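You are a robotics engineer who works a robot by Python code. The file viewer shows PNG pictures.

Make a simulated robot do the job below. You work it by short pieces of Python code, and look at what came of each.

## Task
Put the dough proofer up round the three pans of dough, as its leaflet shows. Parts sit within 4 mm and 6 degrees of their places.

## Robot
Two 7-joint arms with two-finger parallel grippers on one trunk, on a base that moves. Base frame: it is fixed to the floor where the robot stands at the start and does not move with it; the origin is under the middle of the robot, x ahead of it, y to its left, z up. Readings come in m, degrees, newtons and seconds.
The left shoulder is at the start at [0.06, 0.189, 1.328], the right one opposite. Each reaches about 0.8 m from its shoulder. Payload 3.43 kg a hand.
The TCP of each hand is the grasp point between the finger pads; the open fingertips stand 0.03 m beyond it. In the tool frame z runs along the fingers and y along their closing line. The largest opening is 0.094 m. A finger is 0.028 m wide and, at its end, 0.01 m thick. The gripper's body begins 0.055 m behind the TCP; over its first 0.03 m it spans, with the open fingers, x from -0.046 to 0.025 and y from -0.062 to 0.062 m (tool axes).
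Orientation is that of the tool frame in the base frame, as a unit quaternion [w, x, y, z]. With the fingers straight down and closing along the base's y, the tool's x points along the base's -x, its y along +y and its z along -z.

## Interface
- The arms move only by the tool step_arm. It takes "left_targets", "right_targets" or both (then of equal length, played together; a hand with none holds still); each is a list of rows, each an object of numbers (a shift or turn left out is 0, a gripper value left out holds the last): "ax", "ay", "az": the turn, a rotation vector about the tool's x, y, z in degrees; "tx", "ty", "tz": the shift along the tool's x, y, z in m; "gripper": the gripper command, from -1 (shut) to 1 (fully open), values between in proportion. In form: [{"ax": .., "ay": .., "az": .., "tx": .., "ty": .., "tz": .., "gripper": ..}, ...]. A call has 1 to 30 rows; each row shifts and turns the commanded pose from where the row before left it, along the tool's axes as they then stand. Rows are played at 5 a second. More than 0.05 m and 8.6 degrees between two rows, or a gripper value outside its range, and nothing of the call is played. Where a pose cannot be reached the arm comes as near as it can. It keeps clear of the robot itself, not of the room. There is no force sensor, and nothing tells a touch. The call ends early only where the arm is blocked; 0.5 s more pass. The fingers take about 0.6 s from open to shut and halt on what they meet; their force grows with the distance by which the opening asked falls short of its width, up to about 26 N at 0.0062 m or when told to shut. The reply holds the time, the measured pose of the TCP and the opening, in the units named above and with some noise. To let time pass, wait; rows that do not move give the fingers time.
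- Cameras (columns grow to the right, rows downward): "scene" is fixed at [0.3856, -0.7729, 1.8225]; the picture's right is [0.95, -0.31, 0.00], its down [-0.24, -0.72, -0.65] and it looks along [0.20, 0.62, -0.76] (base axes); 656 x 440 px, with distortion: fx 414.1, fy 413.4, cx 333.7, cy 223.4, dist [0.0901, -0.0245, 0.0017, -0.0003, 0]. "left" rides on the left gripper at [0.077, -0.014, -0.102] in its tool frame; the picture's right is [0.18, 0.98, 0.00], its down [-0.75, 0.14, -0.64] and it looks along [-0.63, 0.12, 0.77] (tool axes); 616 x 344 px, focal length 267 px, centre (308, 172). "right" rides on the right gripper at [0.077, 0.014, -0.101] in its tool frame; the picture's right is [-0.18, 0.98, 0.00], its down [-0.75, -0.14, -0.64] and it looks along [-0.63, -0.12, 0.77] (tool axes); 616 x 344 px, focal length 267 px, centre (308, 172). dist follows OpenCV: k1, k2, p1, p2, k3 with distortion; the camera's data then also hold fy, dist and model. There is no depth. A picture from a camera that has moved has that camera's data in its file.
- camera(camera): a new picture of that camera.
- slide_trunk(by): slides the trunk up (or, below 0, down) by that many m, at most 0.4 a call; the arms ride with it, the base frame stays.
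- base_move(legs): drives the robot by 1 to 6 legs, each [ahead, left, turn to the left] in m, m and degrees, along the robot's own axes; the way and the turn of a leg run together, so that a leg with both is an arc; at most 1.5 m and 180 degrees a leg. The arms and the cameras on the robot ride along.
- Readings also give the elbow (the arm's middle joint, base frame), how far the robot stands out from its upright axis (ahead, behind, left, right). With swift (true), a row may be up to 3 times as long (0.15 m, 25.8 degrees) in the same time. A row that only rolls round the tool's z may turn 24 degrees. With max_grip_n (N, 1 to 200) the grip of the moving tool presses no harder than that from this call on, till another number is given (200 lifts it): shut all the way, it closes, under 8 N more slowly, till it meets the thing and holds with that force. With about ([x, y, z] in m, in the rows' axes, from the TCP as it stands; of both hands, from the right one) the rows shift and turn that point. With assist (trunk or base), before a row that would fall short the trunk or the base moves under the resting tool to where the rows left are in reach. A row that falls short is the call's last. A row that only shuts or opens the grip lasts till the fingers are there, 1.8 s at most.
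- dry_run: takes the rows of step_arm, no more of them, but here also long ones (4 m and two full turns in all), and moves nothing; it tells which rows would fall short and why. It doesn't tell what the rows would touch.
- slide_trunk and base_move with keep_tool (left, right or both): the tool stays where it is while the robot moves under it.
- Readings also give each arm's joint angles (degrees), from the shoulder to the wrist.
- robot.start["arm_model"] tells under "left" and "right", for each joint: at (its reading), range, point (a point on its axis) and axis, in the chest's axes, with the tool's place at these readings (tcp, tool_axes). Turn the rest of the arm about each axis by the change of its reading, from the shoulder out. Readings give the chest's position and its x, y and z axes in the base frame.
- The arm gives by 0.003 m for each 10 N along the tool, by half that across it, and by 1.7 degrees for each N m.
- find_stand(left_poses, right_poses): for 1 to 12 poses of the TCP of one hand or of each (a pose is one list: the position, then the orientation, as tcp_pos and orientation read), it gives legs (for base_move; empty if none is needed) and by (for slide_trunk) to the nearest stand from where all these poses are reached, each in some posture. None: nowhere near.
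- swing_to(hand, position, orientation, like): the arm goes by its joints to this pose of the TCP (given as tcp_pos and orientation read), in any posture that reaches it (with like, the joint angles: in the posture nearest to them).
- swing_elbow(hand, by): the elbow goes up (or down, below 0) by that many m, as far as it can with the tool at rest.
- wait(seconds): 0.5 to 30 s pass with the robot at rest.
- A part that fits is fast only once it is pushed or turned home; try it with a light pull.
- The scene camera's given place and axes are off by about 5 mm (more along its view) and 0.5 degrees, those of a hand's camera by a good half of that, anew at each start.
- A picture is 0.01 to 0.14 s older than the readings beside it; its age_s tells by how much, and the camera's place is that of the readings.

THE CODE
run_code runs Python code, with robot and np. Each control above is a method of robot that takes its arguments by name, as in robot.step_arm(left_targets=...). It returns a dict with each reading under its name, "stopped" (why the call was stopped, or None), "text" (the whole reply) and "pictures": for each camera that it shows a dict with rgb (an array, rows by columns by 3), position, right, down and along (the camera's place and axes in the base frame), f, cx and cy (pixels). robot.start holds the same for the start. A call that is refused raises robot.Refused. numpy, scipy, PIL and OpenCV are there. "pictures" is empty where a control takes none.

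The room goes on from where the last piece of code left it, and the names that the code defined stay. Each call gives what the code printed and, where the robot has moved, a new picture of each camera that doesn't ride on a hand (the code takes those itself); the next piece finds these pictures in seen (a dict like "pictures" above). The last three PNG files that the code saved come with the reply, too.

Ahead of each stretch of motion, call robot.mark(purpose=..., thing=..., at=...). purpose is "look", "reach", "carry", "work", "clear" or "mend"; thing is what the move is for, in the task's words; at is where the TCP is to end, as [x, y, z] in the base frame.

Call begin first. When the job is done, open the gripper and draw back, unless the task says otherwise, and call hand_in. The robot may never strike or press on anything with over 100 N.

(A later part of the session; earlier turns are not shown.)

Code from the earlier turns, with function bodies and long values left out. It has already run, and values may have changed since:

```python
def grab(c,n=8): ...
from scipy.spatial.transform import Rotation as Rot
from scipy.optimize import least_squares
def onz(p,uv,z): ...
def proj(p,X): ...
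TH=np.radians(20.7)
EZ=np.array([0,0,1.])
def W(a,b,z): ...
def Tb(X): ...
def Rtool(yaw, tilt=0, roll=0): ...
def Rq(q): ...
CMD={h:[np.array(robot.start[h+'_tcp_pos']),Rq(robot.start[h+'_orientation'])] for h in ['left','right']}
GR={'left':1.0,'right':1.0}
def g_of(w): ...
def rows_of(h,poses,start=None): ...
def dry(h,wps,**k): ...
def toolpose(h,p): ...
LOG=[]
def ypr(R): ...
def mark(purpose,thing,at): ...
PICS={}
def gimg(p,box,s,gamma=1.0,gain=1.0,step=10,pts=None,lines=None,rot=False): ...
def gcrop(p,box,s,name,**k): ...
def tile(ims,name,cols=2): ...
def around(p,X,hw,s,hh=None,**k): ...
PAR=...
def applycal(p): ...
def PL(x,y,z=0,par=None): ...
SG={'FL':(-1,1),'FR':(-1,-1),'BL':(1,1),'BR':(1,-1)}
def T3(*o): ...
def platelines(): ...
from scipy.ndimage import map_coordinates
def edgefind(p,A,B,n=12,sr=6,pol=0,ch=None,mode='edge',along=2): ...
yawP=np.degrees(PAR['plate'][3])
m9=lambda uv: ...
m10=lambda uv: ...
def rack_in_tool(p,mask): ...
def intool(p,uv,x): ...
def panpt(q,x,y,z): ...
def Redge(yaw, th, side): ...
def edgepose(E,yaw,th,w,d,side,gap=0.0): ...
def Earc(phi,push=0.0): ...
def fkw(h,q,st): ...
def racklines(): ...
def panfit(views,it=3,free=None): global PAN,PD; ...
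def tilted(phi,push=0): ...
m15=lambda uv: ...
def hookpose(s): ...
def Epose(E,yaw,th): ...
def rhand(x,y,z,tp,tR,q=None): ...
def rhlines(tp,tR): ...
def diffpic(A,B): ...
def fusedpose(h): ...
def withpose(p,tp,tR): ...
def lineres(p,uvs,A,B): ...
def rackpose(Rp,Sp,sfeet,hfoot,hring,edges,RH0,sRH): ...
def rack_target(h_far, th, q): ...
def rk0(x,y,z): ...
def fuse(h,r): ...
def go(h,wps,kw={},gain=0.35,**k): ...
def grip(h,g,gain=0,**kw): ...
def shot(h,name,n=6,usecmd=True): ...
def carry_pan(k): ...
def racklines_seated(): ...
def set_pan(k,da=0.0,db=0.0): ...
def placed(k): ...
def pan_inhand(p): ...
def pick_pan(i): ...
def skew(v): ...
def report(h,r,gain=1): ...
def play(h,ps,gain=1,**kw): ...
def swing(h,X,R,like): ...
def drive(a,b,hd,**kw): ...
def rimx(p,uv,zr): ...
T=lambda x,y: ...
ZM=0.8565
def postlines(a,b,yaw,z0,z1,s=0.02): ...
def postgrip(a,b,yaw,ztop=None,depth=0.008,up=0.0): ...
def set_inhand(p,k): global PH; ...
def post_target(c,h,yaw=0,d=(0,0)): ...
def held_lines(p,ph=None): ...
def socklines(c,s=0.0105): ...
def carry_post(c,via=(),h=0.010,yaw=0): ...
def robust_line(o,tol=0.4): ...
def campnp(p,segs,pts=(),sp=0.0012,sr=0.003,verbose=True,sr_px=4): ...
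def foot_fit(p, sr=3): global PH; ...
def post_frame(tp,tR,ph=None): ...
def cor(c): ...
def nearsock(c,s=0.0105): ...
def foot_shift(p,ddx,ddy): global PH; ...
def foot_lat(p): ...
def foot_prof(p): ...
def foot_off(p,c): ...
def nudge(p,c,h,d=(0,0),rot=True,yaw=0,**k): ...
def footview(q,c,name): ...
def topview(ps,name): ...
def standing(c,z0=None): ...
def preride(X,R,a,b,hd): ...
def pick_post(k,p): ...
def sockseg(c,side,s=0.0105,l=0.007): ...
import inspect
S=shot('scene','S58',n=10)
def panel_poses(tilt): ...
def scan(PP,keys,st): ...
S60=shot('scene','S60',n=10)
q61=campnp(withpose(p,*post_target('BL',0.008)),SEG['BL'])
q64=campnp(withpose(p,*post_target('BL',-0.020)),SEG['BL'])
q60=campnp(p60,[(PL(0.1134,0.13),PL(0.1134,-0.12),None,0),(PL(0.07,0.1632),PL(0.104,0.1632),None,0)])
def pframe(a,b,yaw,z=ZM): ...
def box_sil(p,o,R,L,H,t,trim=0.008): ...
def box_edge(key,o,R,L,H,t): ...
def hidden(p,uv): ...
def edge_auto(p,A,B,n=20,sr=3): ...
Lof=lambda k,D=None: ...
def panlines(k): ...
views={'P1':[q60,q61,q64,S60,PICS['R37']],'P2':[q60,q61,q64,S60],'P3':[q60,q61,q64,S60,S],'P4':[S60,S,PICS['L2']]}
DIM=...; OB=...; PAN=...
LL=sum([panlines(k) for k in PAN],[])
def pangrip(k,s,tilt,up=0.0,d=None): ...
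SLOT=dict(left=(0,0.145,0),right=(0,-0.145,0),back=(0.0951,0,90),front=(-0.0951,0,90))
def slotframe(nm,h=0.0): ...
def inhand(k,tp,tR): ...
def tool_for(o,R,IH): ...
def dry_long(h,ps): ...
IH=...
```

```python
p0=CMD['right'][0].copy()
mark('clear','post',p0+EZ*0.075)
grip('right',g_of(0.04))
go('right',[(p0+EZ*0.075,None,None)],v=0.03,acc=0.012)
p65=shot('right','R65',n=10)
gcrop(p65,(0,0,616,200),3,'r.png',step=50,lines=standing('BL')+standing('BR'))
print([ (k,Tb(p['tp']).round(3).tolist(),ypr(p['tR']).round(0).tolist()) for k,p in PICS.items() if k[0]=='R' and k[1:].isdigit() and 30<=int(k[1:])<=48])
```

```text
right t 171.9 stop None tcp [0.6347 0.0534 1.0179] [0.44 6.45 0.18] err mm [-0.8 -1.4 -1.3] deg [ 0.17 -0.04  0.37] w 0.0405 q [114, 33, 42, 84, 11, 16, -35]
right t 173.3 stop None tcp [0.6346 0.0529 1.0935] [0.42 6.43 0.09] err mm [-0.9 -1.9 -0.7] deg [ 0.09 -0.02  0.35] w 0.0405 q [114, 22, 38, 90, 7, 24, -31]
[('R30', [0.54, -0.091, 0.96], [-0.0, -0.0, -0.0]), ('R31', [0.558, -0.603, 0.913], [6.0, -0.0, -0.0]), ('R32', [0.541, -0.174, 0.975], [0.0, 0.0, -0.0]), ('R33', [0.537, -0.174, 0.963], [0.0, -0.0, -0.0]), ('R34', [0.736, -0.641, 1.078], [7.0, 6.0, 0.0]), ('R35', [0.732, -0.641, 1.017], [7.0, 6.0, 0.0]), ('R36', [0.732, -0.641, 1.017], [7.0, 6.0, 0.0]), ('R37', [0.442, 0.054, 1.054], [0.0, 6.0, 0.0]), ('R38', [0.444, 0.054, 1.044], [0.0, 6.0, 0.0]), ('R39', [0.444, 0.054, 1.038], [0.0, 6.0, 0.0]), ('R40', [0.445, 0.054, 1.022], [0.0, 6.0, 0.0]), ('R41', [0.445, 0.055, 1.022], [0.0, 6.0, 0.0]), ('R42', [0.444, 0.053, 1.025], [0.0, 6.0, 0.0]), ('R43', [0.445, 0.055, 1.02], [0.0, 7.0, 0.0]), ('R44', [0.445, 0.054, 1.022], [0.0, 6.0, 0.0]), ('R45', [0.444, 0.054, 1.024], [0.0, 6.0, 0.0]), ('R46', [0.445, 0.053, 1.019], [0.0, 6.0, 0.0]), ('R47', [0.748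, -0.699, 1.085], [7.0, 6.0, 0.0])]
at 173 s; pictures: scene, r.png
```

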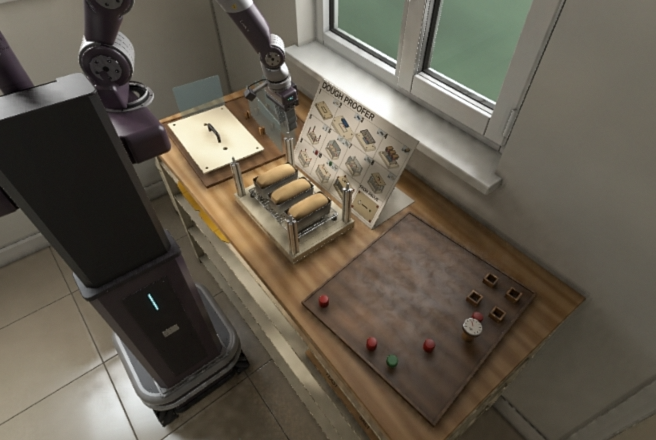

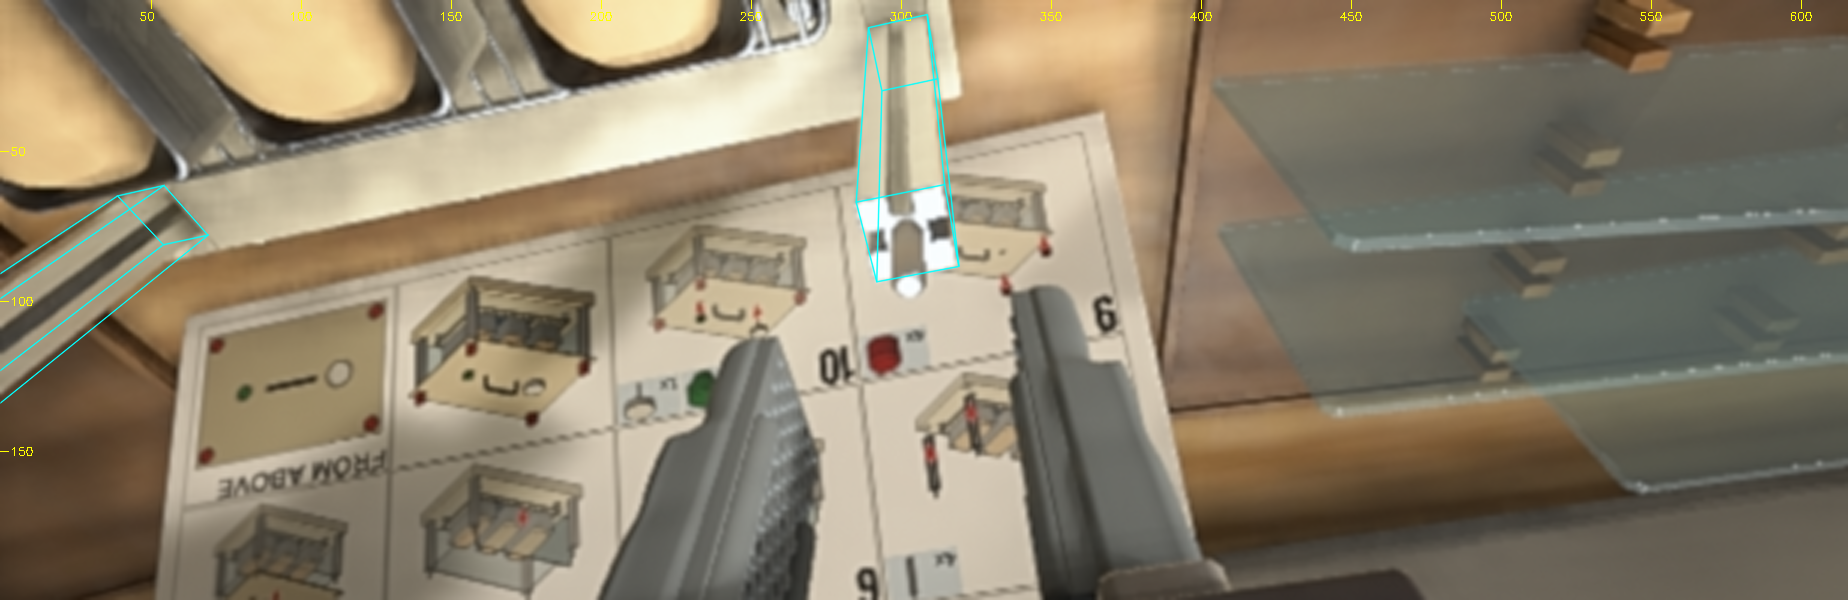

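```python
q65=campnp(p65,[(PL(0.1134,0.118),PL(0.1134,-0.12),None,0),(PL(0.085,0.1632),PL(0.108,0.1632),None,0)])
def posttop_lines(c,d=(0,0),z=0.130):
    x,y=SG[c] if False else ((-0.0951 if c[0]=='F' else 0.0951),(0.145 if c[1]=='L' else -0.145));x+=d[0];y+=d[1]
    g=0.0026;s=0.01;k=0.005;P=[]
    for r in range(4):
        cs,sn=[(1,0),(0,1),(-1,0),(0,-1)][r]
        for u,v in[(s,-s),(s,-g),(k,-g),(k,g),(s,g)]: P.append(PL(x+cs*u-sn*v,y+sn*u+cs*v,z))
    return [P+[P[0]]]
Xt=PL(0.0951,0.145,0.13)
tile([around(q65,Xt,25,14,step=5),around(q65,Xt,25,14,step=5,lines=posttop_lines('BL'))],'t.png')
Xg,Rg=pangrip('P3',0.035,15)
mark('reach','side panel',Xg)
wps=[(W(0.70,0.22,1.11),Rtool(45,10),g_of(0.03)),(Xg+EZ*0.055,Rg,g_of(0.026))]
dry('right',wps,blend=0.08)
go('right',wps,v=0.045,blend=0.08,acc=0.013)
p66=shot('right','R66',n=10)
gcrop(p66,(0,0,616,250),3,'r.png',step=50,lines=sum([panlines(k) for k in PAN],[]))
```

```text
pnp dev [0.8 0.6 0.2] [ 0.   -0.06  0.11] res [(16, np.float64(0.01)), (15, np.float64(0.01))] []
15 rows; every row is in reach
right t 177.7 stop None tcp [0.8002 0.4141 1.049 ] [89.96 14.66  0.03] err mm [ 1.1 -0.4 -1.4] deg [-0.34  0.03  0.15] w 0.0264 q [74, 67, 16, 40, 18, 54, -84]
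at 178 s; pictures: scene, t.png, r.png
```

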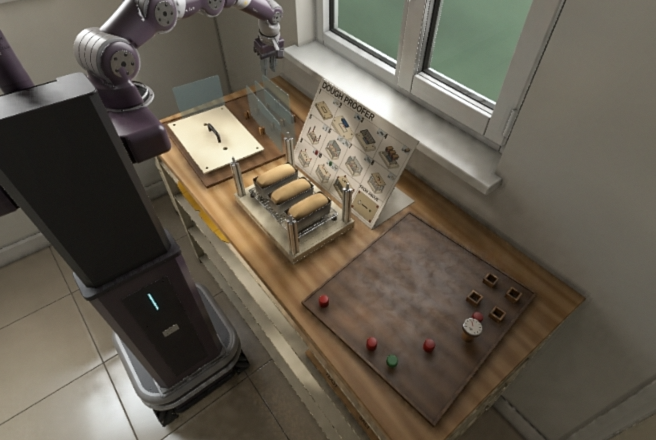

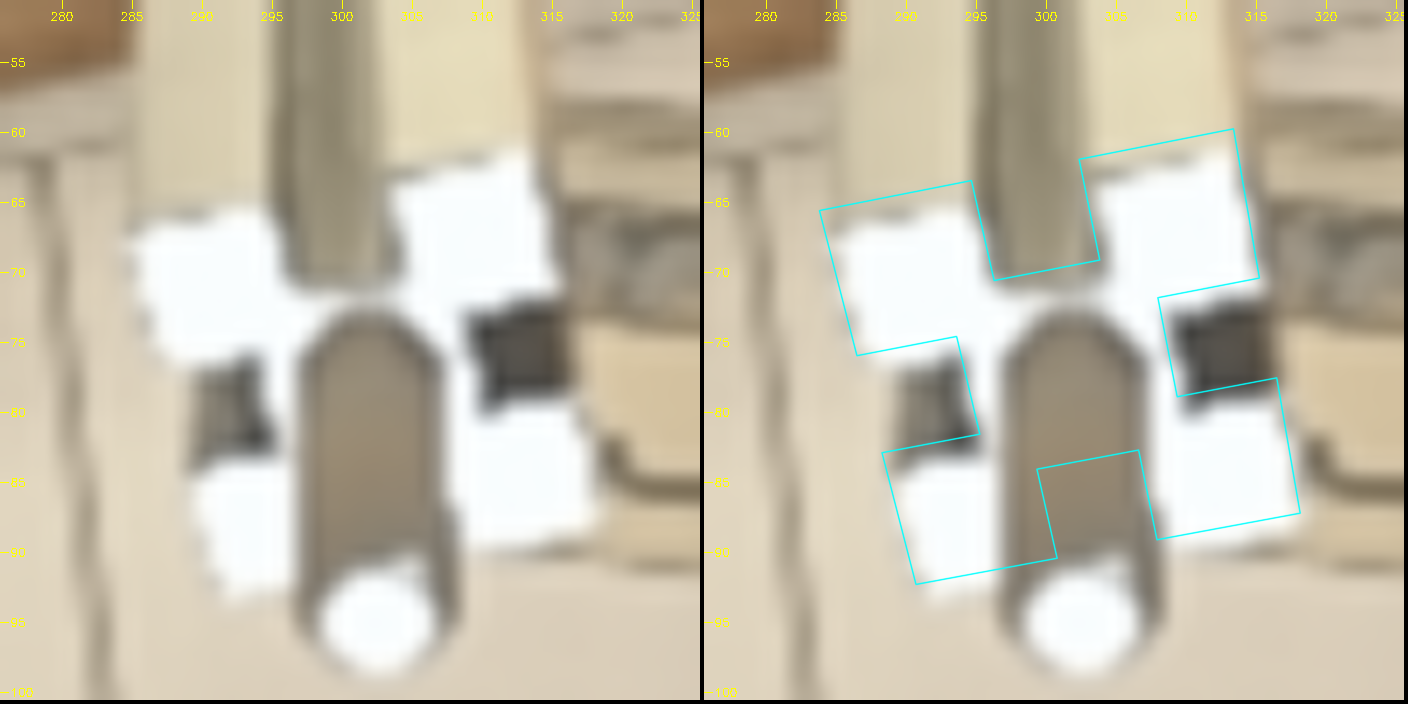

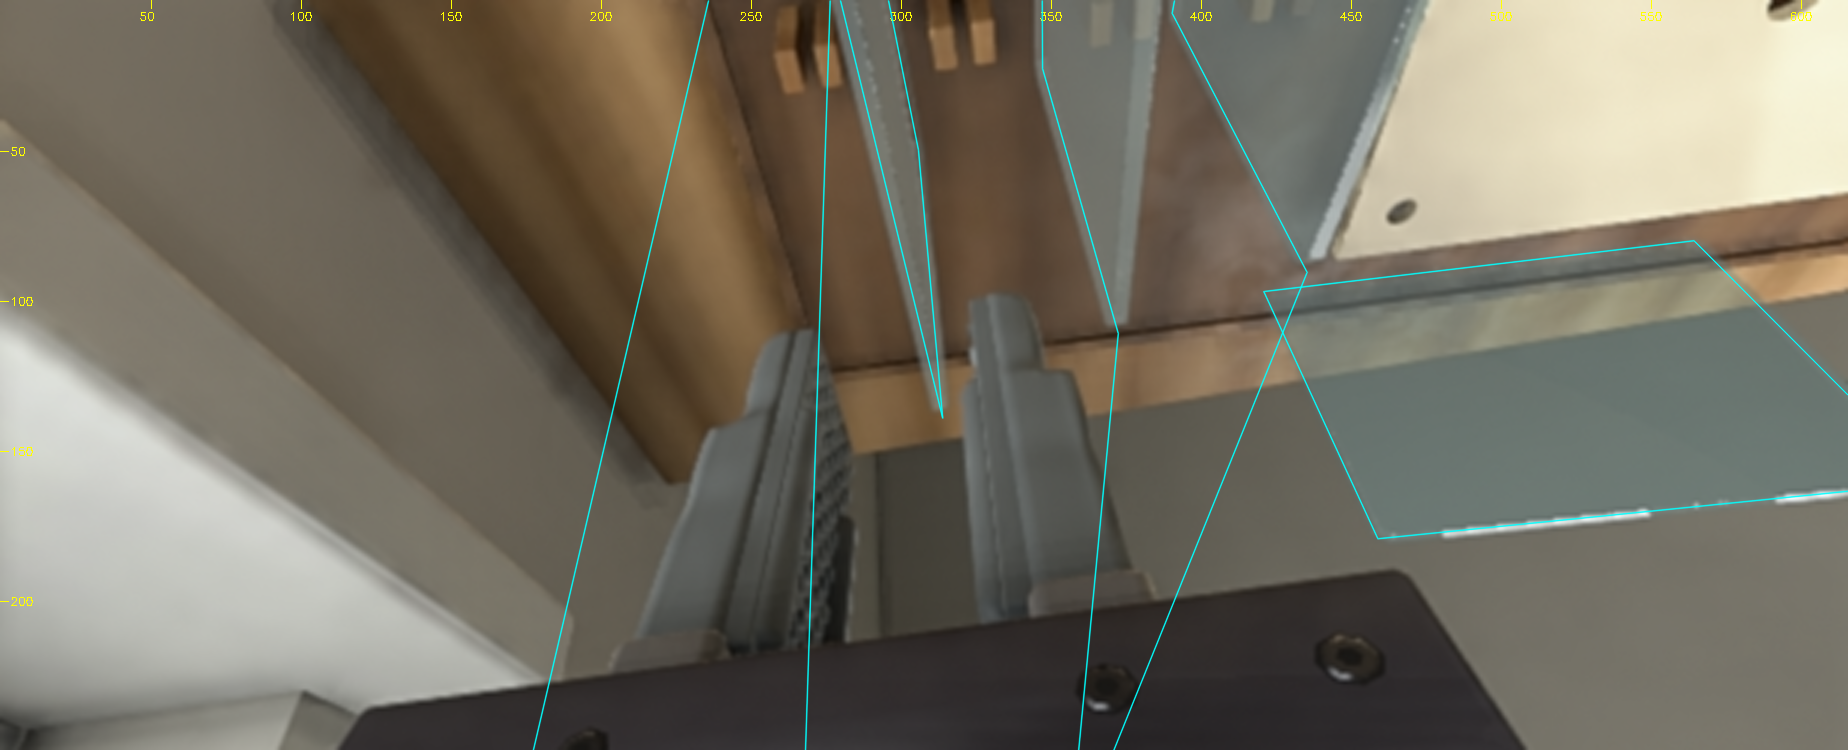

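```python
def sillines(p,k,fr=None): return [[A,B] for _,A,B in box_sil(p,*(fr or pframe(*PAN[k])),Lof(k),DIM['H'],DIM['t'],trim=0.0)]
def fitpan(k,pics,prior=(0.002,0.002,0.5),hid=True):
    x0=np.array(PAN[k],float)
    for sr in(4,2.5):
        OB=[]
        for p in pics:
            for key,A,B in box_sil(p,*pframe(*PAN[k]),Lof(k),DIM['H'],DIM['t']):
                o=edge_auto(p,A,B,sr=sr,n=40)
                if o and len(o)>=5: OB.append((p,key,[x[0] for x in o]))
        f=lambda x:np.concatenate([(x-x0)/np.array(prior)*0.2]+[lineres(p,uv,*box_edge(key,*pframe(*x),Lof(k),DIM['H'],DIM['t']))/np.sqrt(len(uv)/4) for p,key,uv in OB])
        PAN[k]=least_squares(f,np.array(PAN[k],float),x_scale=[0.001,0.001,0.2],loss='soft_l1',f_scale=0.3).x.tolist()
    print(k,np.round(PAN[k],4),'was',x0.round(4),[(key,len(uv),float(lineres(p,uv,*box_edge(key,*pframe(*PAN[k]),Lof(k),DIM['H'],DIM['t'])).mean().round(2))) for p,key,uv in OB])
_hid=hidden
def hidden(p,uv):
    if p['cam']=='scene': return False
    u,v=uv
    if p['cam']=='left': u=616-u
    if v>185+(460-u)*0.13 and 70<u<525: return True
    if p.get('open'): return v>92 and (200<u<288 or 318<u<390)
    return v>90 and 215<u<385
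p66['open']=True
fitpan('P3',[p66])
tile([gimg(p66,(265,0,335,145),6,step=10),gimg(p66,(265,0,335,145),6,step=10,lines=sillines(p66,'P3'))],'t.png')
print(Tb(p66['tp']),Tb(CMD['right'][0]),ypr(p66['tR']),ypr(CMD['right'][1]))
```

```text
P3 [ 0.7986  0.3864 89.0731] was [ 0.799   0.3821 89.8159] [((0, 0, 1), 23, -0.34), ((0, 1, 0), 10, 1.9), ((2, 1, 1), 34, -0.06)]
[0.8    0.4141 1.0493] [0.7997 0.4142 1.0495] [89.88 14.82  0.02] [89.79 14.98  0.01]
at 178 s; pictures: t.png
```

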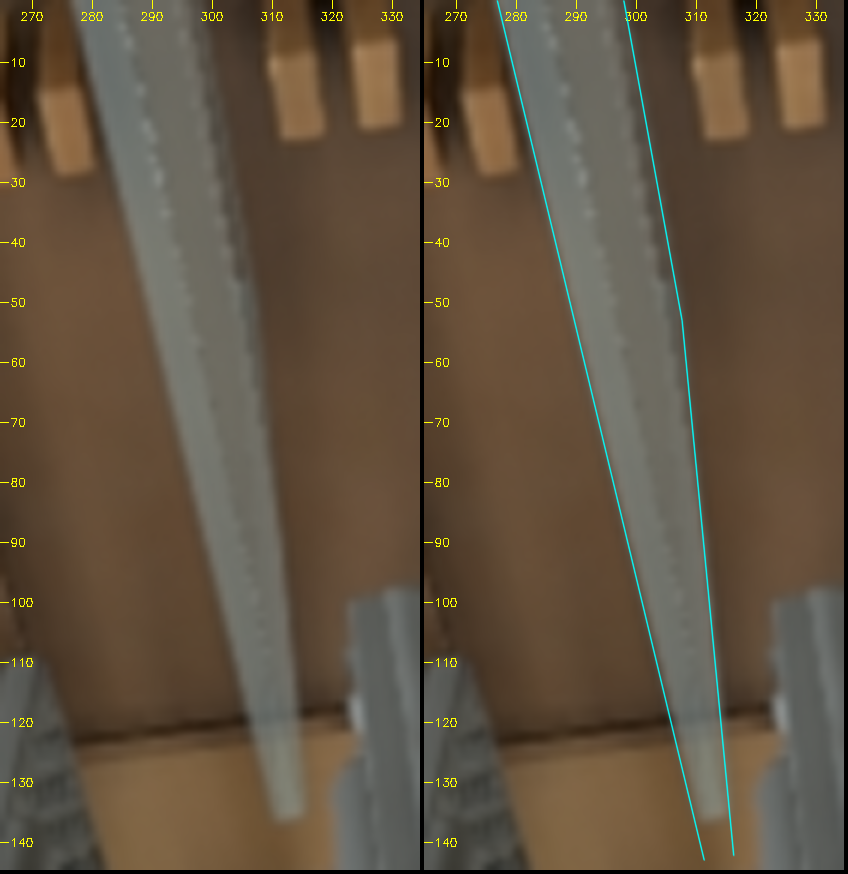

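```python
PAN['P3']=[0.799,0.3821,89.5]
fitpan('P3',[p66],prior=(0.002,0.0001,0.3))
CMD['right'][0]=(p66['tp']+CMD['right'][0])/2
Xg,Rg=pangrip('P3',0.035,15)
go('right',[(Xg+EZ*0.03,Rg,g_of(0.022)),(Xg,Rg,g_of(0.018))],v=0.018,acc=0.01,blend=0.012)
p67=shot('right','R67',n=8);p67['open']=True
print(Tb(p67['tp']-Xg)*1000)
tile([gimg(p67,(245,0,355,175),5,step=10),gimg(p67,(245,0,355,175),5,step=10,lines=sillines(p67,'P3'))],'t.png')
```

```text
P3 [ 0.7985  0.3821 89.3006] was [ 0.799   0.3821 89.5   ] [((0, 0, 1), 22, -0.17), ((0, 1, 0), 7, 2.01), ((2, 1, 1), 32, -0.14)]
right t 179.3 stop None tcp [0.7976 0.4127 0.9953] [89.46 15.05 -0.05] err mm [-1.3 -1.7 -0.1] deg [ 0.05 -0.05  0.15] w 0.0176 q [74, 75, 16, 36, 19, 51, -85]
[-0.9272 -1.1946 -0.0587]
at 179 s; pictures: scene, t.png
```

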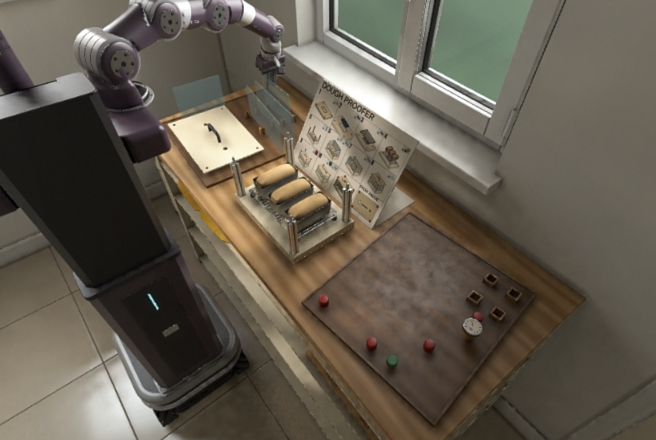

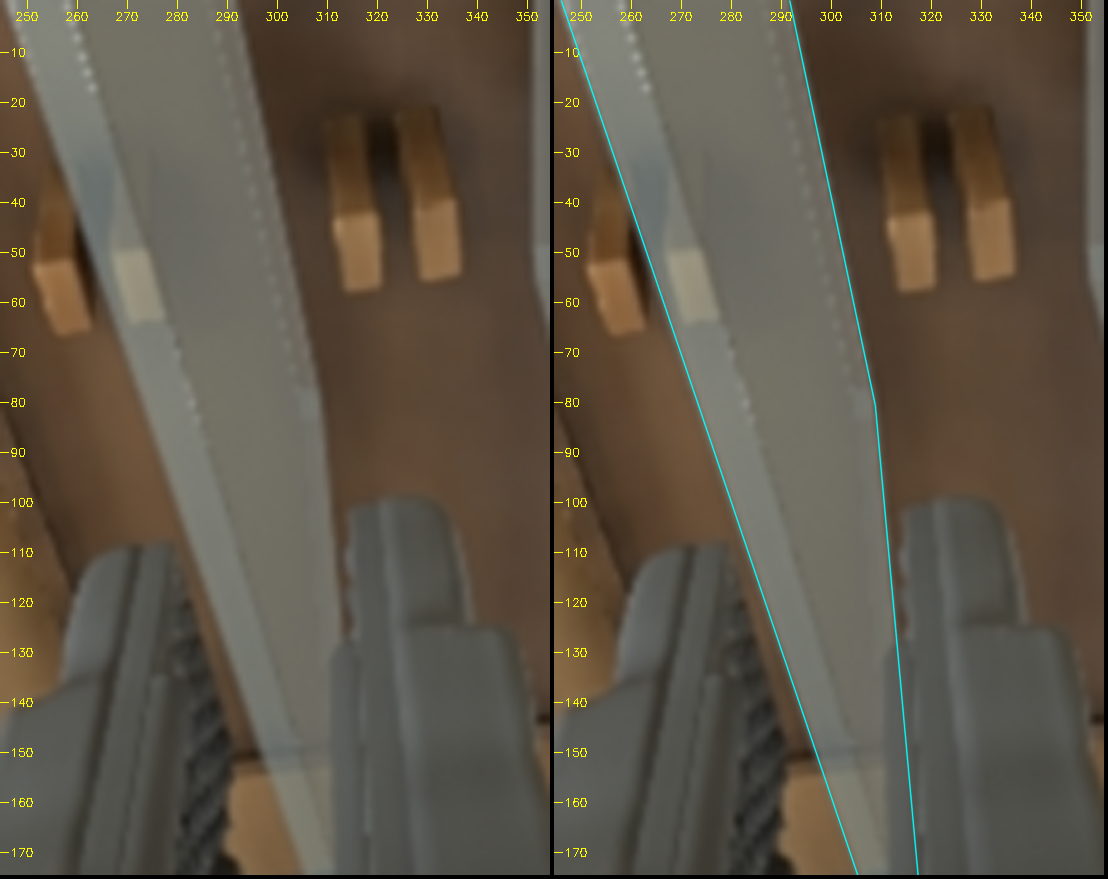

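```python
grip('right',-1)
p68=shot('right','R68',n=8)
def set_panel(k,p):
    global IH,HK
    o,R=inhand(k,p['tp'],p['tR']);HK=k
    x=R[:,0].copy();x[1]=0;x/=np.linalg.norm(x);y=np.array([0,np.sign(R[1,1]),0.]);z=np.cross(x,y);o[1]=0
    IH=(o,np.c_[x,y,z]);print(IH)
def held(p,ih=None): ih=ih or IH;return p['tp']+p['tR']@ih[0],p['tR']@ih[1]
set_panel('P3',p68)
tile([gimg(p68,(245,0,355,125),6,step=10),gimg(p68,(245,0,355,125),6,step=10,lines=sillines(p68,'P3',held(p68)))],'t.png')
```

```text
right t 180.1 stop None tcp [0.7988 0.4126 0.9949] [89.49 15.05  0.07] err mm [ 0.4 -1.2 -0.5] deg [0.05 0.06 0.19] w 0.0033 q [74, 75, 15, 35, 19, 51, -85]
(array([0.0659, 0.    , 0.1258]), array([[-0.9658,  0.    , -0.2592],
       [ 0.    ,  1.    ,  0.    ],
       [ 0.2592,  0.    , -0.9658]]))
at 180 s; pictures: scene, t.png
```

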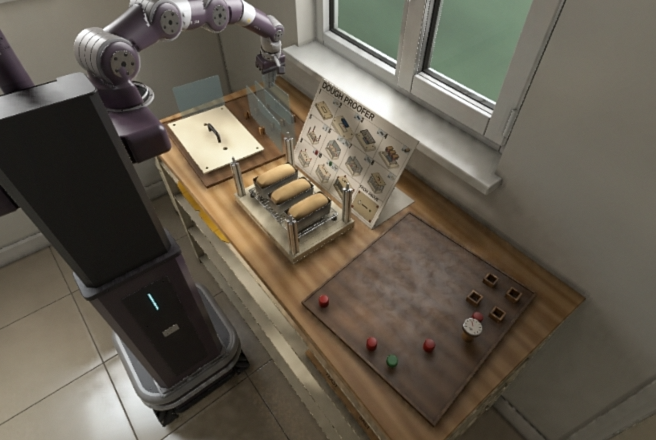

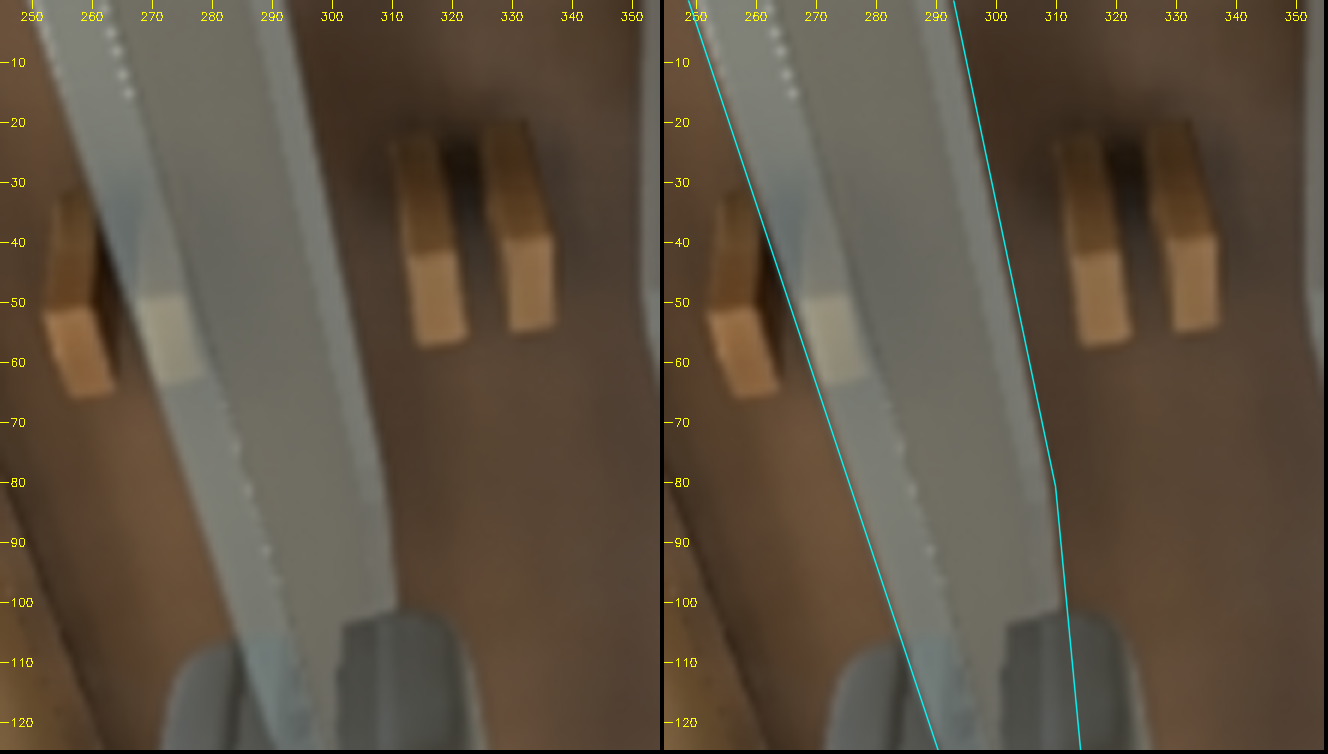

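```python
p0,R0=CMD['right'][0].copy(),CMD['right'][1].copy()
Xs,Rs=tool_for(*slotframe('left',0.162),IH)
wps=[(p0+EZ*0.05,None,None,0.02),(W(0.778,0.412,1.165),R0),(W(0.655,0.27,1.195),Rtool(45,15)),(Xs+EZ*0.018,Rs),(Xs,Rs,None,0.012)]
bl=[0.02,0.025,0.07,0.012]
print(Tb(Xs));dry('right',wps,blend=bl,v=0.04,acc=0.012)
```

```text
[0.5712 0.0549 1.1831]
21 rows; every row is in reach
at 180 s; pictures: scene
```

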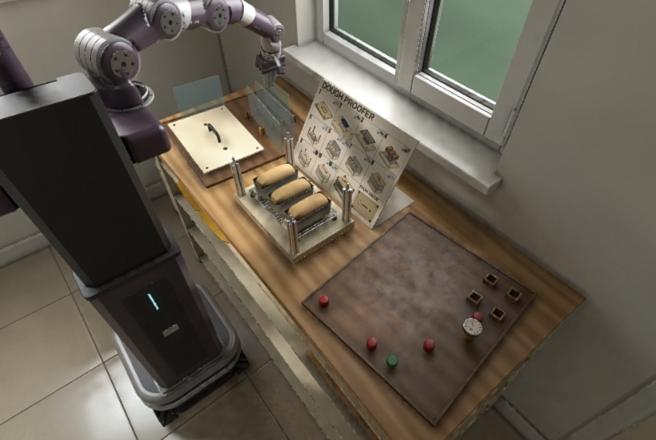

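```python
mark('carry','side panel',tool_for(*slotframe('left',0.0),IH)[0])
go('right',wps,blend=bl,v=0.04,acc=0.012)
p69=shot('right','R69',n=10)
gcrop(p69,(0,0,616,220),3,'r.png',step=50,lines=standing('BL')+standing('BR')+platelines()+sillines(p69,'P3',held(p69)))
tile([gimg(p69,(245,0,355,125),6,step=10),gimg(p69,(245,0,355,125),6,step=10,lines=sillines(p69,'P3',held(p69))+posttop_lines('BL'))],'t.png')
```

```text
right t 184.6 stop None tcp [0.5715 0.0529 1.1832] [ 0.4  14.89  0.01] err mm [ 0.3 -1.9  0.1] deg [0.01 0.13 0.23] w 0.0033 q [121, 2, 34, 113, 23, 20, -53]
at 185 s; pictures: scene, r.png, t.png
```

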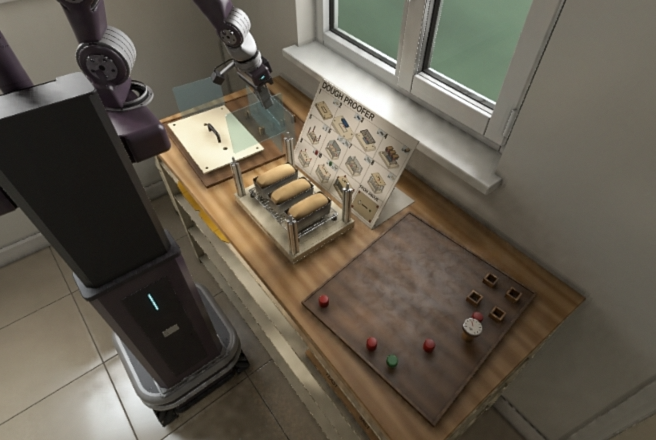

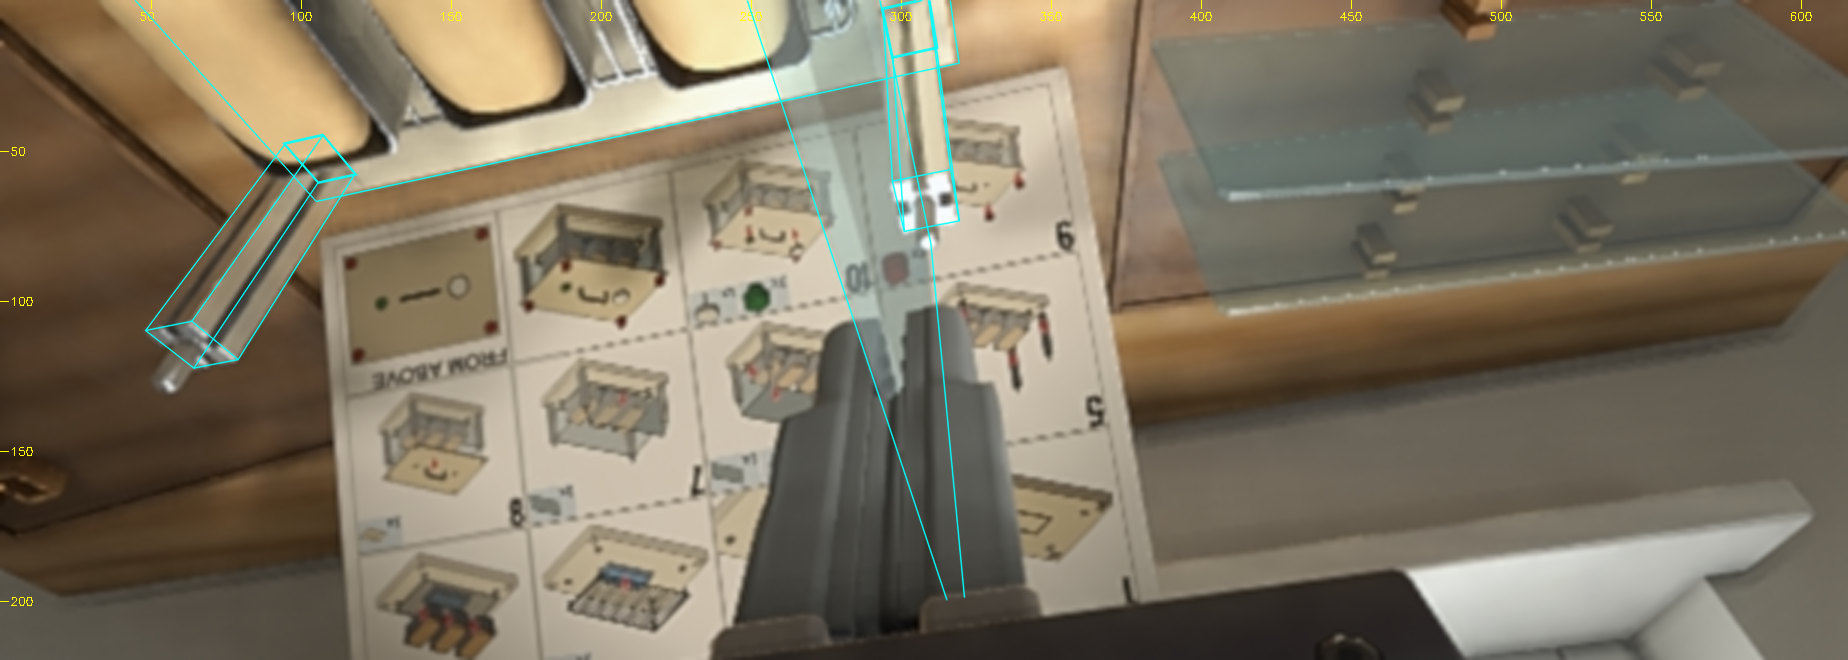

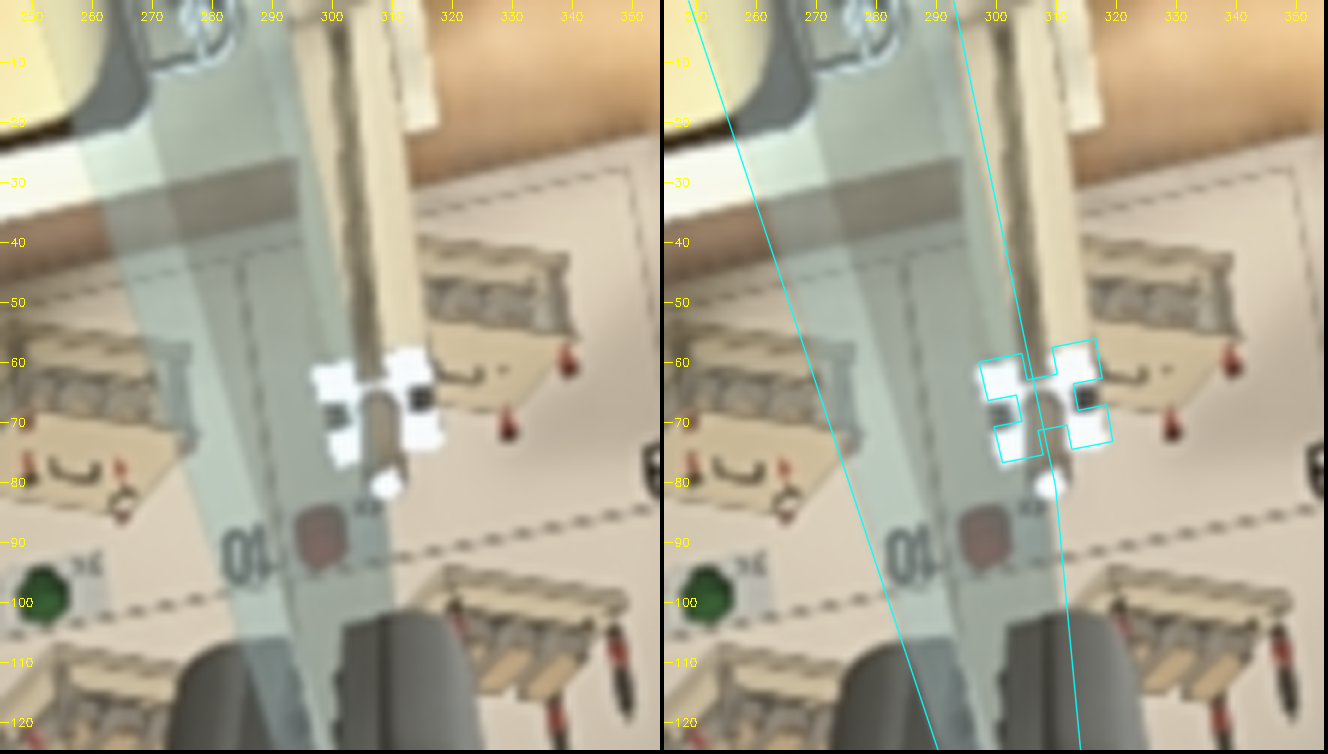

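```python
from scipy.ndimage import gaussian_filter1d as gf
def edge_rows(p,A,B,rows,sr=2.5,off=0.0):
    """subpixel edge along image rows near the projected line"""
    a,b=proj(p,[A,B]);out=[];im=p['rgb'].astype(np.float32)
    for v in rows:
        u0=a[0]+(b[0]-a[0])*(v-a[1])/(b[1]-a[1])+off;sl=(b[0]-a[0])/(b[1]-a[1]);s=np.arange(-sr,sr+.01,0.05)
        pr=np.array([np.mean([map_coordinates(im[...,c],[np.full(len(s),v+k),u0+s+k*sl],order=1) for k in(-1,0,1)],0) for c in range(3)])
        g=np.linalg.norm(gf(pr,12,axis=1,order=1,mode='nearest')*20,axis=0);k=g.argmax()
        if 4<k<len(s)-5: out.append((np.array([u0+s[k],v]),float(g[k]),float(s[k]+off),v))
    return out
def ih_apply(x,ih):
    # x: lateral at top grip, roll, yaw, along, pitch (panel frame), about the grip point
    o,R=ih;g=R.T@(np.array([0,0,0.015])-o);dR=Rot.from_rotvec([x[1],x[4],x[2]]).as_matrix()
    return o+R@(g+np.array([x[3],x[0],0])-dR@g),R@dR
for p in (p68,p69):
    fr=held(p)
    for key,rows in[((0,0,1),range(3,100,6)),((0,1,1),range(3,100,6)),((0,0,0),range(3,76,5)),((0,1,0),range(3,76,5)),((2,1,1),range(84,100,3)),((2,1,0),range(84,100,3))]:
        o=edge_rows(p,*box_edge(key,*fr,0.178,0.129,0.004),rows,sr=2.8)
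        print(key,' '.join(f'{x[2]:.1f}({x[1]:.0f})' for x in o))
    print()
tile([gimg(p68,(285,55,325,105),16,step=5,gain=1.6),gimg(p69,(285,55,325,105),16,step=5)],'t.png')
```

```text
(0, 0, 1) 0.6(47) 0.6(39) 0.6(35) 0.6(34) 0.6(37) 0.6(34) 0.5(53) 0.2(59) 0.7(57) 0.7(55) 0.5(44) 0.4(29) 0.4(30) 0.4(29) 0.4(29) 0.4(30) 0.2(30)
(0, 1, 1) -0.1(19) -0.1(23) -0.1(26) -0.3(14) -0.4(13) -0.5(13) -0.4(15) -0.7(19) -1.4(27) -1.3(18) -0.4(12) -0.1(10) 0.1(16) 0.3(17) 0.1(11) -0.1(13) -0.5(10)
(0, 0, 0) -1.0(11) -0.9(11) -0.9(11) -1.0(11) -1.0(11) -1.0(11) -1.2(11) -1.0(11) -1.1(10) -0.8(11) -1.0(11) -1.0(10) -1.0(10) 2.4(13) 2.4(12)
(0, 1, 0) -0.9(46) -0.9(48) -0.9(49) -0.9(49) -0.9(49) -0.9(48) -0.9(45) -1.0(43) -1.1(42) -1.0(40) -1.0(41) -1.0(40) -1.0(41) -1.0(41) -0.9(41)
(2, 1, 1) -1.0(33) -0.9(34) -1.0(35) -1.1(31) -0.8(31) -0.9(35)
(2, 1, 0) 2.4(15) 2.3(9) 2.5(8) 2.5(11) 2.4(8) 2.4(5)

(0, 0, 1) 0.8(13) 0.9(13) 0.7(16) 0.9(43) 0.6(16) -0.5(21) 1.0(19) 1.4(9) 0.3(9) 1.3(15) 1.1(31) -1.9(23) 0.0(26) 0.1(14) 0.2(14) 1.7(55) -0.6(16)
(0, 1, 1) -1.3(41) 2.1(18) 2.2(33) -2.1(29) 0.7(25) 0.5(14) 0.5(10) 0.5(19) 0.6(19) 0.4(20) 0.4(21) 0.4(22) 0.3(21) 0.4(22) -1.6(26) -0.5(24) 0.0(35)
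(0, 0, 0) -2.1(25) 1.8(6) -1.0(4) -0.8(10) -1.0(9) 0.6(29) -0.5(36) -1.0(18) -1.3(12) -1.1(9) -1.1(10) 2.3(18) 2.1(58) -0.4(66) 0.9(83)
(0, 1, 0) -1.6(17) -1.0(24) -1.0(29) -1.2(25) -1.1(24) 1.9(49) 1.7(47) 0.9(56) 0.2(40) 0.2(51) -0.9(44) -1.5(41) -2.1(60) -2.3(46) 2.3(32)
(2, 1, 1) -1.6(52) -1.1(39) -1.1(38) -1.5(21) -1.1(30) -1.2(30)
(2, 1, 0) 2.2(39) 2.3(17) 2.3(13) 2.1(14) 2.4(13) 2.4(10)
at 185 s; pictures: t.png
```

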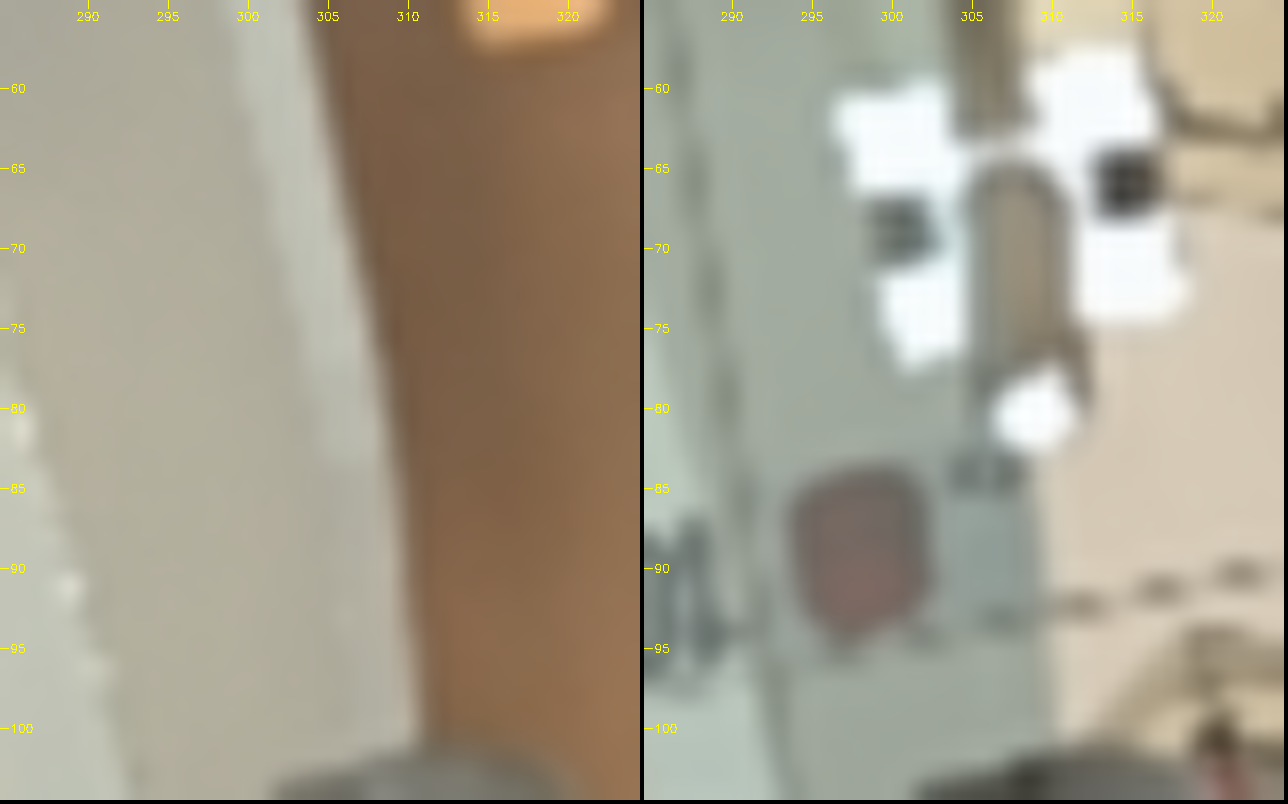

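```python
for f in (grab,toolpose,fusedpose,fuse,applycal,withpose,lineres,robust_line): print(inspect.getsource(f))
Y=[];import time
for i in range(24):
    r=robot.camera(camera='right');pc=r['pictures']['right'];pc['cam']='right'
    tp,tR=toolpose('right',pc)
    Y.append(np.r_[Tb(r['right_tcp_pos'])*1000,ypr(Rq(r['right_orientation'])),Tb(tp)*1000,ypr(tR),r['right_joint angles']])
Y=np.array(Y);print(Y.mean(0).round(2));print(Y.std(0).round(3));print(r['time'])
```

```text
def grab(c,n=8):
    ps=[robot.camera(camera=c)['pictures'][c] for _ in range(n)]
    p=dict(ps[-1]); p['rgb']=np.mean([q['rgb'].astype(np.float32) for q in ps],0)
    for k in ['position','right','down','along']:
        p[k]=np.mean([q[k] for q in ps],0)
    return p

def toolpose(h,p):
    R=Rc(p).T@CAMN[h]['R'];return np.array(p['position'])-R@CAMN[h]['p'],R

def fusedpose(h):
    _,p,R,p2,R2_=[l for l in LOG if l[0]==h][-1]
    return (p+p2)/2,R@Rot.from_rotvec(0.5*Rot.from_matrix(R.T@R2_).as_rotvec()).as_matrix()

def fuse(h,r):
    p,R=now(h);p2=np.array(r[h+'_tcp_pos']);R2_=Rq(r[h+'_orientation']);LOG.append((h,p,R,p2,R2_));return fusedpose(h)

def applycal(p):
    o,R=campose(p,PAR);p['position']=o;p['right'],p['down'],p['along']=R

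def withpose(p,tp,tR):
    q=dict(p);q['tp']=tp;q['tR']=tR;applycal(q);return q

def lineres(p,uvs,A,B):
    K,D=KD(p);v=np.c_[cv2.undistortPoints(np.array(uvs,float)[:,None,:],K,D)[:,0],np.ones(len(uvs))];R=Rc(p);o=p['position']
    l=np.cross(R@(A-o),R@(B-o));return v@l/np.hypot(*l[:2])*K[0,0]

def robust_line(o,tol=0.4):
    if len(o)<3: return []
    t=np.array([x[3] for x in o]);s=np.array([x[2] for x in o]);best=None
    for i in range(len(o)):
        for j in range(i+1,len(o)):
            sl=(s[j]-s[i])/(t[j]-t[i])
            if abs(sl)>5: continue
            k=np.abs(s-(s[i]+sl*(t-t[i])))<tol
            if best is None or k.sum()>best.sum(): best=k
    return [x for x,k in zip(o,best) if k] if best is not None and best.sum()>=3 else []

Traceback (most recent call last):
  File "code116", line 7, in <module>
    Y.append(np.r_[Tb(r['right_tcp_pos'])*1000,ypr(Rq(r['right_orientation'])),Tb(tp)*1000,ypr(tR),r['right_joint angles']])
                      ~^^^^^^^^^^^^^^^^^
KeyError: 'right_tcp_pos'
at 185 s; pictures: none, as the robot has not moved
```

```python
print({k:v for k,v in r.items() if k!='pictures'})
Y=[]
for i in range(16):
    r=robot.camera(camera='right');pc=r['pictures']['right'];pc['cam']='right'
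    tp,tR=toolpose('right',pc);Y.append(np.r_[Tb(tp)*1000,ypr(tR)])
Y=np.array(Y);print(Y.mean(0).round(2));print(Y.std(0).round(3))
print(PAR)
for l in [l for l in LOG if l[0]=='right'][-12:]: print((Tb(l[1])*1000).round(1),ypr(l[2]),(Tb(l[3])*1000).round(1),ypr(l[4]))
```

```text
{'stopped': None, 'text': 'taken', 'taken': ''}
[ 572.61   52.77 1183.38    0.36   14.94   -0.01]
[0. 0. 0. 0. 0. 0.]
{'left': array([ 0.0058,  0.    ,  0.0003, -0.0045, -0.0064, -0.0002]), 'right': array([-0.0016,  0.0028, -0.0009, -0.0061, -0.0008,  0.0046]), 'scene': array([-0.001 ,  0.002 , -0.0001,  0.0006, -0.0068,  0.0054]), 'plate': array([ 0.5406, -0.0902,  0.8825,  0.003 ]), 'dims': array([0.0702, 0.118 , 0.0951, 0.145 , 0.0304, 0.0625, 0.0022, 0.0015]), 'fing': array([0.0137, 0.03  , 0.0008]), 'pdim': array([0.1134, 0.1632]), 'd_L0': array([ 0.0001,  0.0001,  0.0001,  0.0001, -0.0001,  0.    ]), 'd_R0': array([-0.    ,  0.0001,  0.0001,  0.0002, -0.0001,  0.    ]), 'd_R1': array([ 0.0003, -0.0001, -0.0001, -0.0002, -0.0004, -0.0001]), 'd_R5': array([-0.0004, -0.0001, -0.0001, -0.0001,  0.0002,  0.0001])}
[ 581.8   60.2 1207.8] [-0.14  5.91 -0.21] [ 582.2   58.9 1208.1] [-0.17  5.8  -0.12]
[ 581.8   60.2 1207.8] [-0.14  5.91 -0.21] [ 582.2   58.9 1208.1] [-0.17  5.8  -0.12]
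[ 635.4   54.3 1050.9] [0.34 6.17 0.02] [ 636.8   55.3 1050.6] [0.4  6.09 0.15]
[ 633.7   53.8 1043.5] [0.44 6.17 0.21] [ 634.5   54.4 1043.7] [0.53 6.12 0.25]
[ 635.2   53.3 1036.2] [ 0.53  6.28 -0.09] [ 635.4   53.6 1037.4] [ 0.55  6.41 -0.04]
[ 634.2   53.  1021.6] [0.47 6.44 0.12] [ 634.9   51.8 1022.6] [0.42 6.45 0.2 ]
[ 634.5   53.  1018.1] [0.47 6.45 0.16] [ 634.9   53.8 1017.7] [0.4  6.45 0.2 ]
[ 634.2   53.3 1093.2] [0.43 6.43 0.1 ] [ 635.    52.5 1093.8] [0.41 6.43 0.08]
[ 800.3  414.3 1048.6] [89.93 14.7  -0.  ] [ 800.1  413.8 1049.4] [89.99 14.63  0.06]
[797.7 412.5 995.7] [89.4  15.08 -0.06] [797.6 412.9 994.9] [89.52 15.02 -0.04]
[798.9 412.9 994. ] [89.48 15.14  0.07] [798.6 412.3 995.7] [89.51 14.95  0.06]
[ 572.6   52.8 1183.4] [ 0.36 14.94 -0.01] [ 570.4   53.1 1183. ] [ 0.44 14.85  0.03]
at 185 s; pictures: none, as the robot has not moved
```

```python
def logpose(p):
    """mean of the two readings nearest to this picture"""
    l=min([l for l in LOG if l[0]==p['cam']],key=lambda l:np.linalg.norm((l[1]+l[3])/2-p['tp'])+0.1*Rot.from_matrix(l[2].T@p['tR']).magnitude())
    return (l[1]+l[3])/2,l[2]@Rot.from_rotvec(0.5*Rot.from_matrix(l[2].T@l[4]).as_rotvec()).as_matrix()
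def edge_slope(p,A,B,n=30):
    o=robust_line([x for x in edgefind(p,A,B,n=n,sr=4,along=1.5) if x[1]>3],tol=0.3)
    if len(o)<6: return None
    P=np.array([Tb(onz(p,x[0],A[2])) for x in o]);d=Tb(B-A);
    if abs(d[1])>abs(d[0]): k=np.polyfit(P[:,1],P[:,0],1);return round(-np.degrees(k[0])-yawP,3),round((np.polyval(k,Tb((A+B)/2)[1])-Tb((A+B)/2)[0])*1000,2),len(o)
    k=np.polyfit(P[:,0],P[:,1],1);return round(np.degrees(k[0])-yawP,3),round((np.polyval(k,Tb((A+B)/2)[0])-Tb((A+B)/2)[1])*1000,2),len(o)
for k in ['R49','R50','R51','R52','R60','R61','R62','R63','R64','R65','R69']:
    p=PICS[k];q=withpose(p,*logpose(p))
    seg=(PL(0.1134,-0.12),PL(0.1134,0.07)) if int(k[1:])<55 else (PL(0.1134,0.11),PL(0.1134,-0.075 if 60<int(k[1:])<65 else -0.12))
    print(k,ypr(q['tR']),edge_slope(q,*seg))
for k in ['R37','R38','R39','R40','R43','R46']:
    p=PICS[k];q=withpose(p,*logpose(p));print(k,ypr(q['tR']),edge_slope(q,PL(-0.1134,0.155),PL(-0.1134,-0.14)),edge_slope(q,PL(-0.11,0.1632),PL(-0.04,0.1632)))
```

```text
R49 [0.13 6.12 0.07] (np.float64(-0.055), np.float64(-0.09), 29)
R50 [0.11 6.39 0.41] (np.float64(-0.019), np.float64(-0.29), 30)
R51 [0.13 6.28 0.21] (np.float64(0.001), np.float64(-0.76), 30)
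R52 [0.15 6.22 0.21] (np.float64(0.013), np.float64(-0.59), 30)
R60 [-0.15  5.86 -0.17] (np.float64(-0.047), np.float64(-0.54), 30)
R61 [0.37 6.13 0.08] (np.float64(0.021), np.float64(1.03), 30)
R62 [0.49 6.14 0.23] (np.float64(0.015), np.float64(-0.83), 30)
R63 [ 0.54  6.34 -0.06] (np.float64(0.165), np.float64(0.4), 30)
R64 [0.45 6.45 0.16] (np.float64(0.048), np.float64(-0.52), 30)
R65 [0.42 6.43 0.09] (np.float64(-0.011), np.float64(-1.3), 30)
R69 [ 0.4  14.89  0.01] (np.float64(0.061), np.float64(-0.08), 30)
R37 [ 0.34  6.38 -0.04] (np.float64(0.056), np.float64(1.53), 26) (np.float64(-0.169), np.float64(-1.55), 30)
R38 [0.3  6.41 0.02] (np.float64(0.002), np.float64(1.16), 27) (np.float64(-0.132), np.float64(-0.25), 30)
R39 [0.26 6.33 0.11] (np.float64(-0.008), np.float64(1.33), 25) (np.float64(-0.187), np.float64(-0.84), 30)
R40 [0.24 6.04 0.27] (np.float64(0.025), np.float64(1.11), 24) (np.float64(-0.043), np.float64(-0.27), 29)
R43 [0.29 6.53 0.06] (np.float64(0.044), np.float64(0.75), 25) (np.float64(-0.255), np.float64(-0.26), 29)
R46 [ 0.31  6.27 -0.05] (np.float64(0.057), np.float64(0.68), 23) (np.float64(-0.107), np.float64(-1.56), 30)
at 185 s; pictures: none, as the robot has not moved
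```

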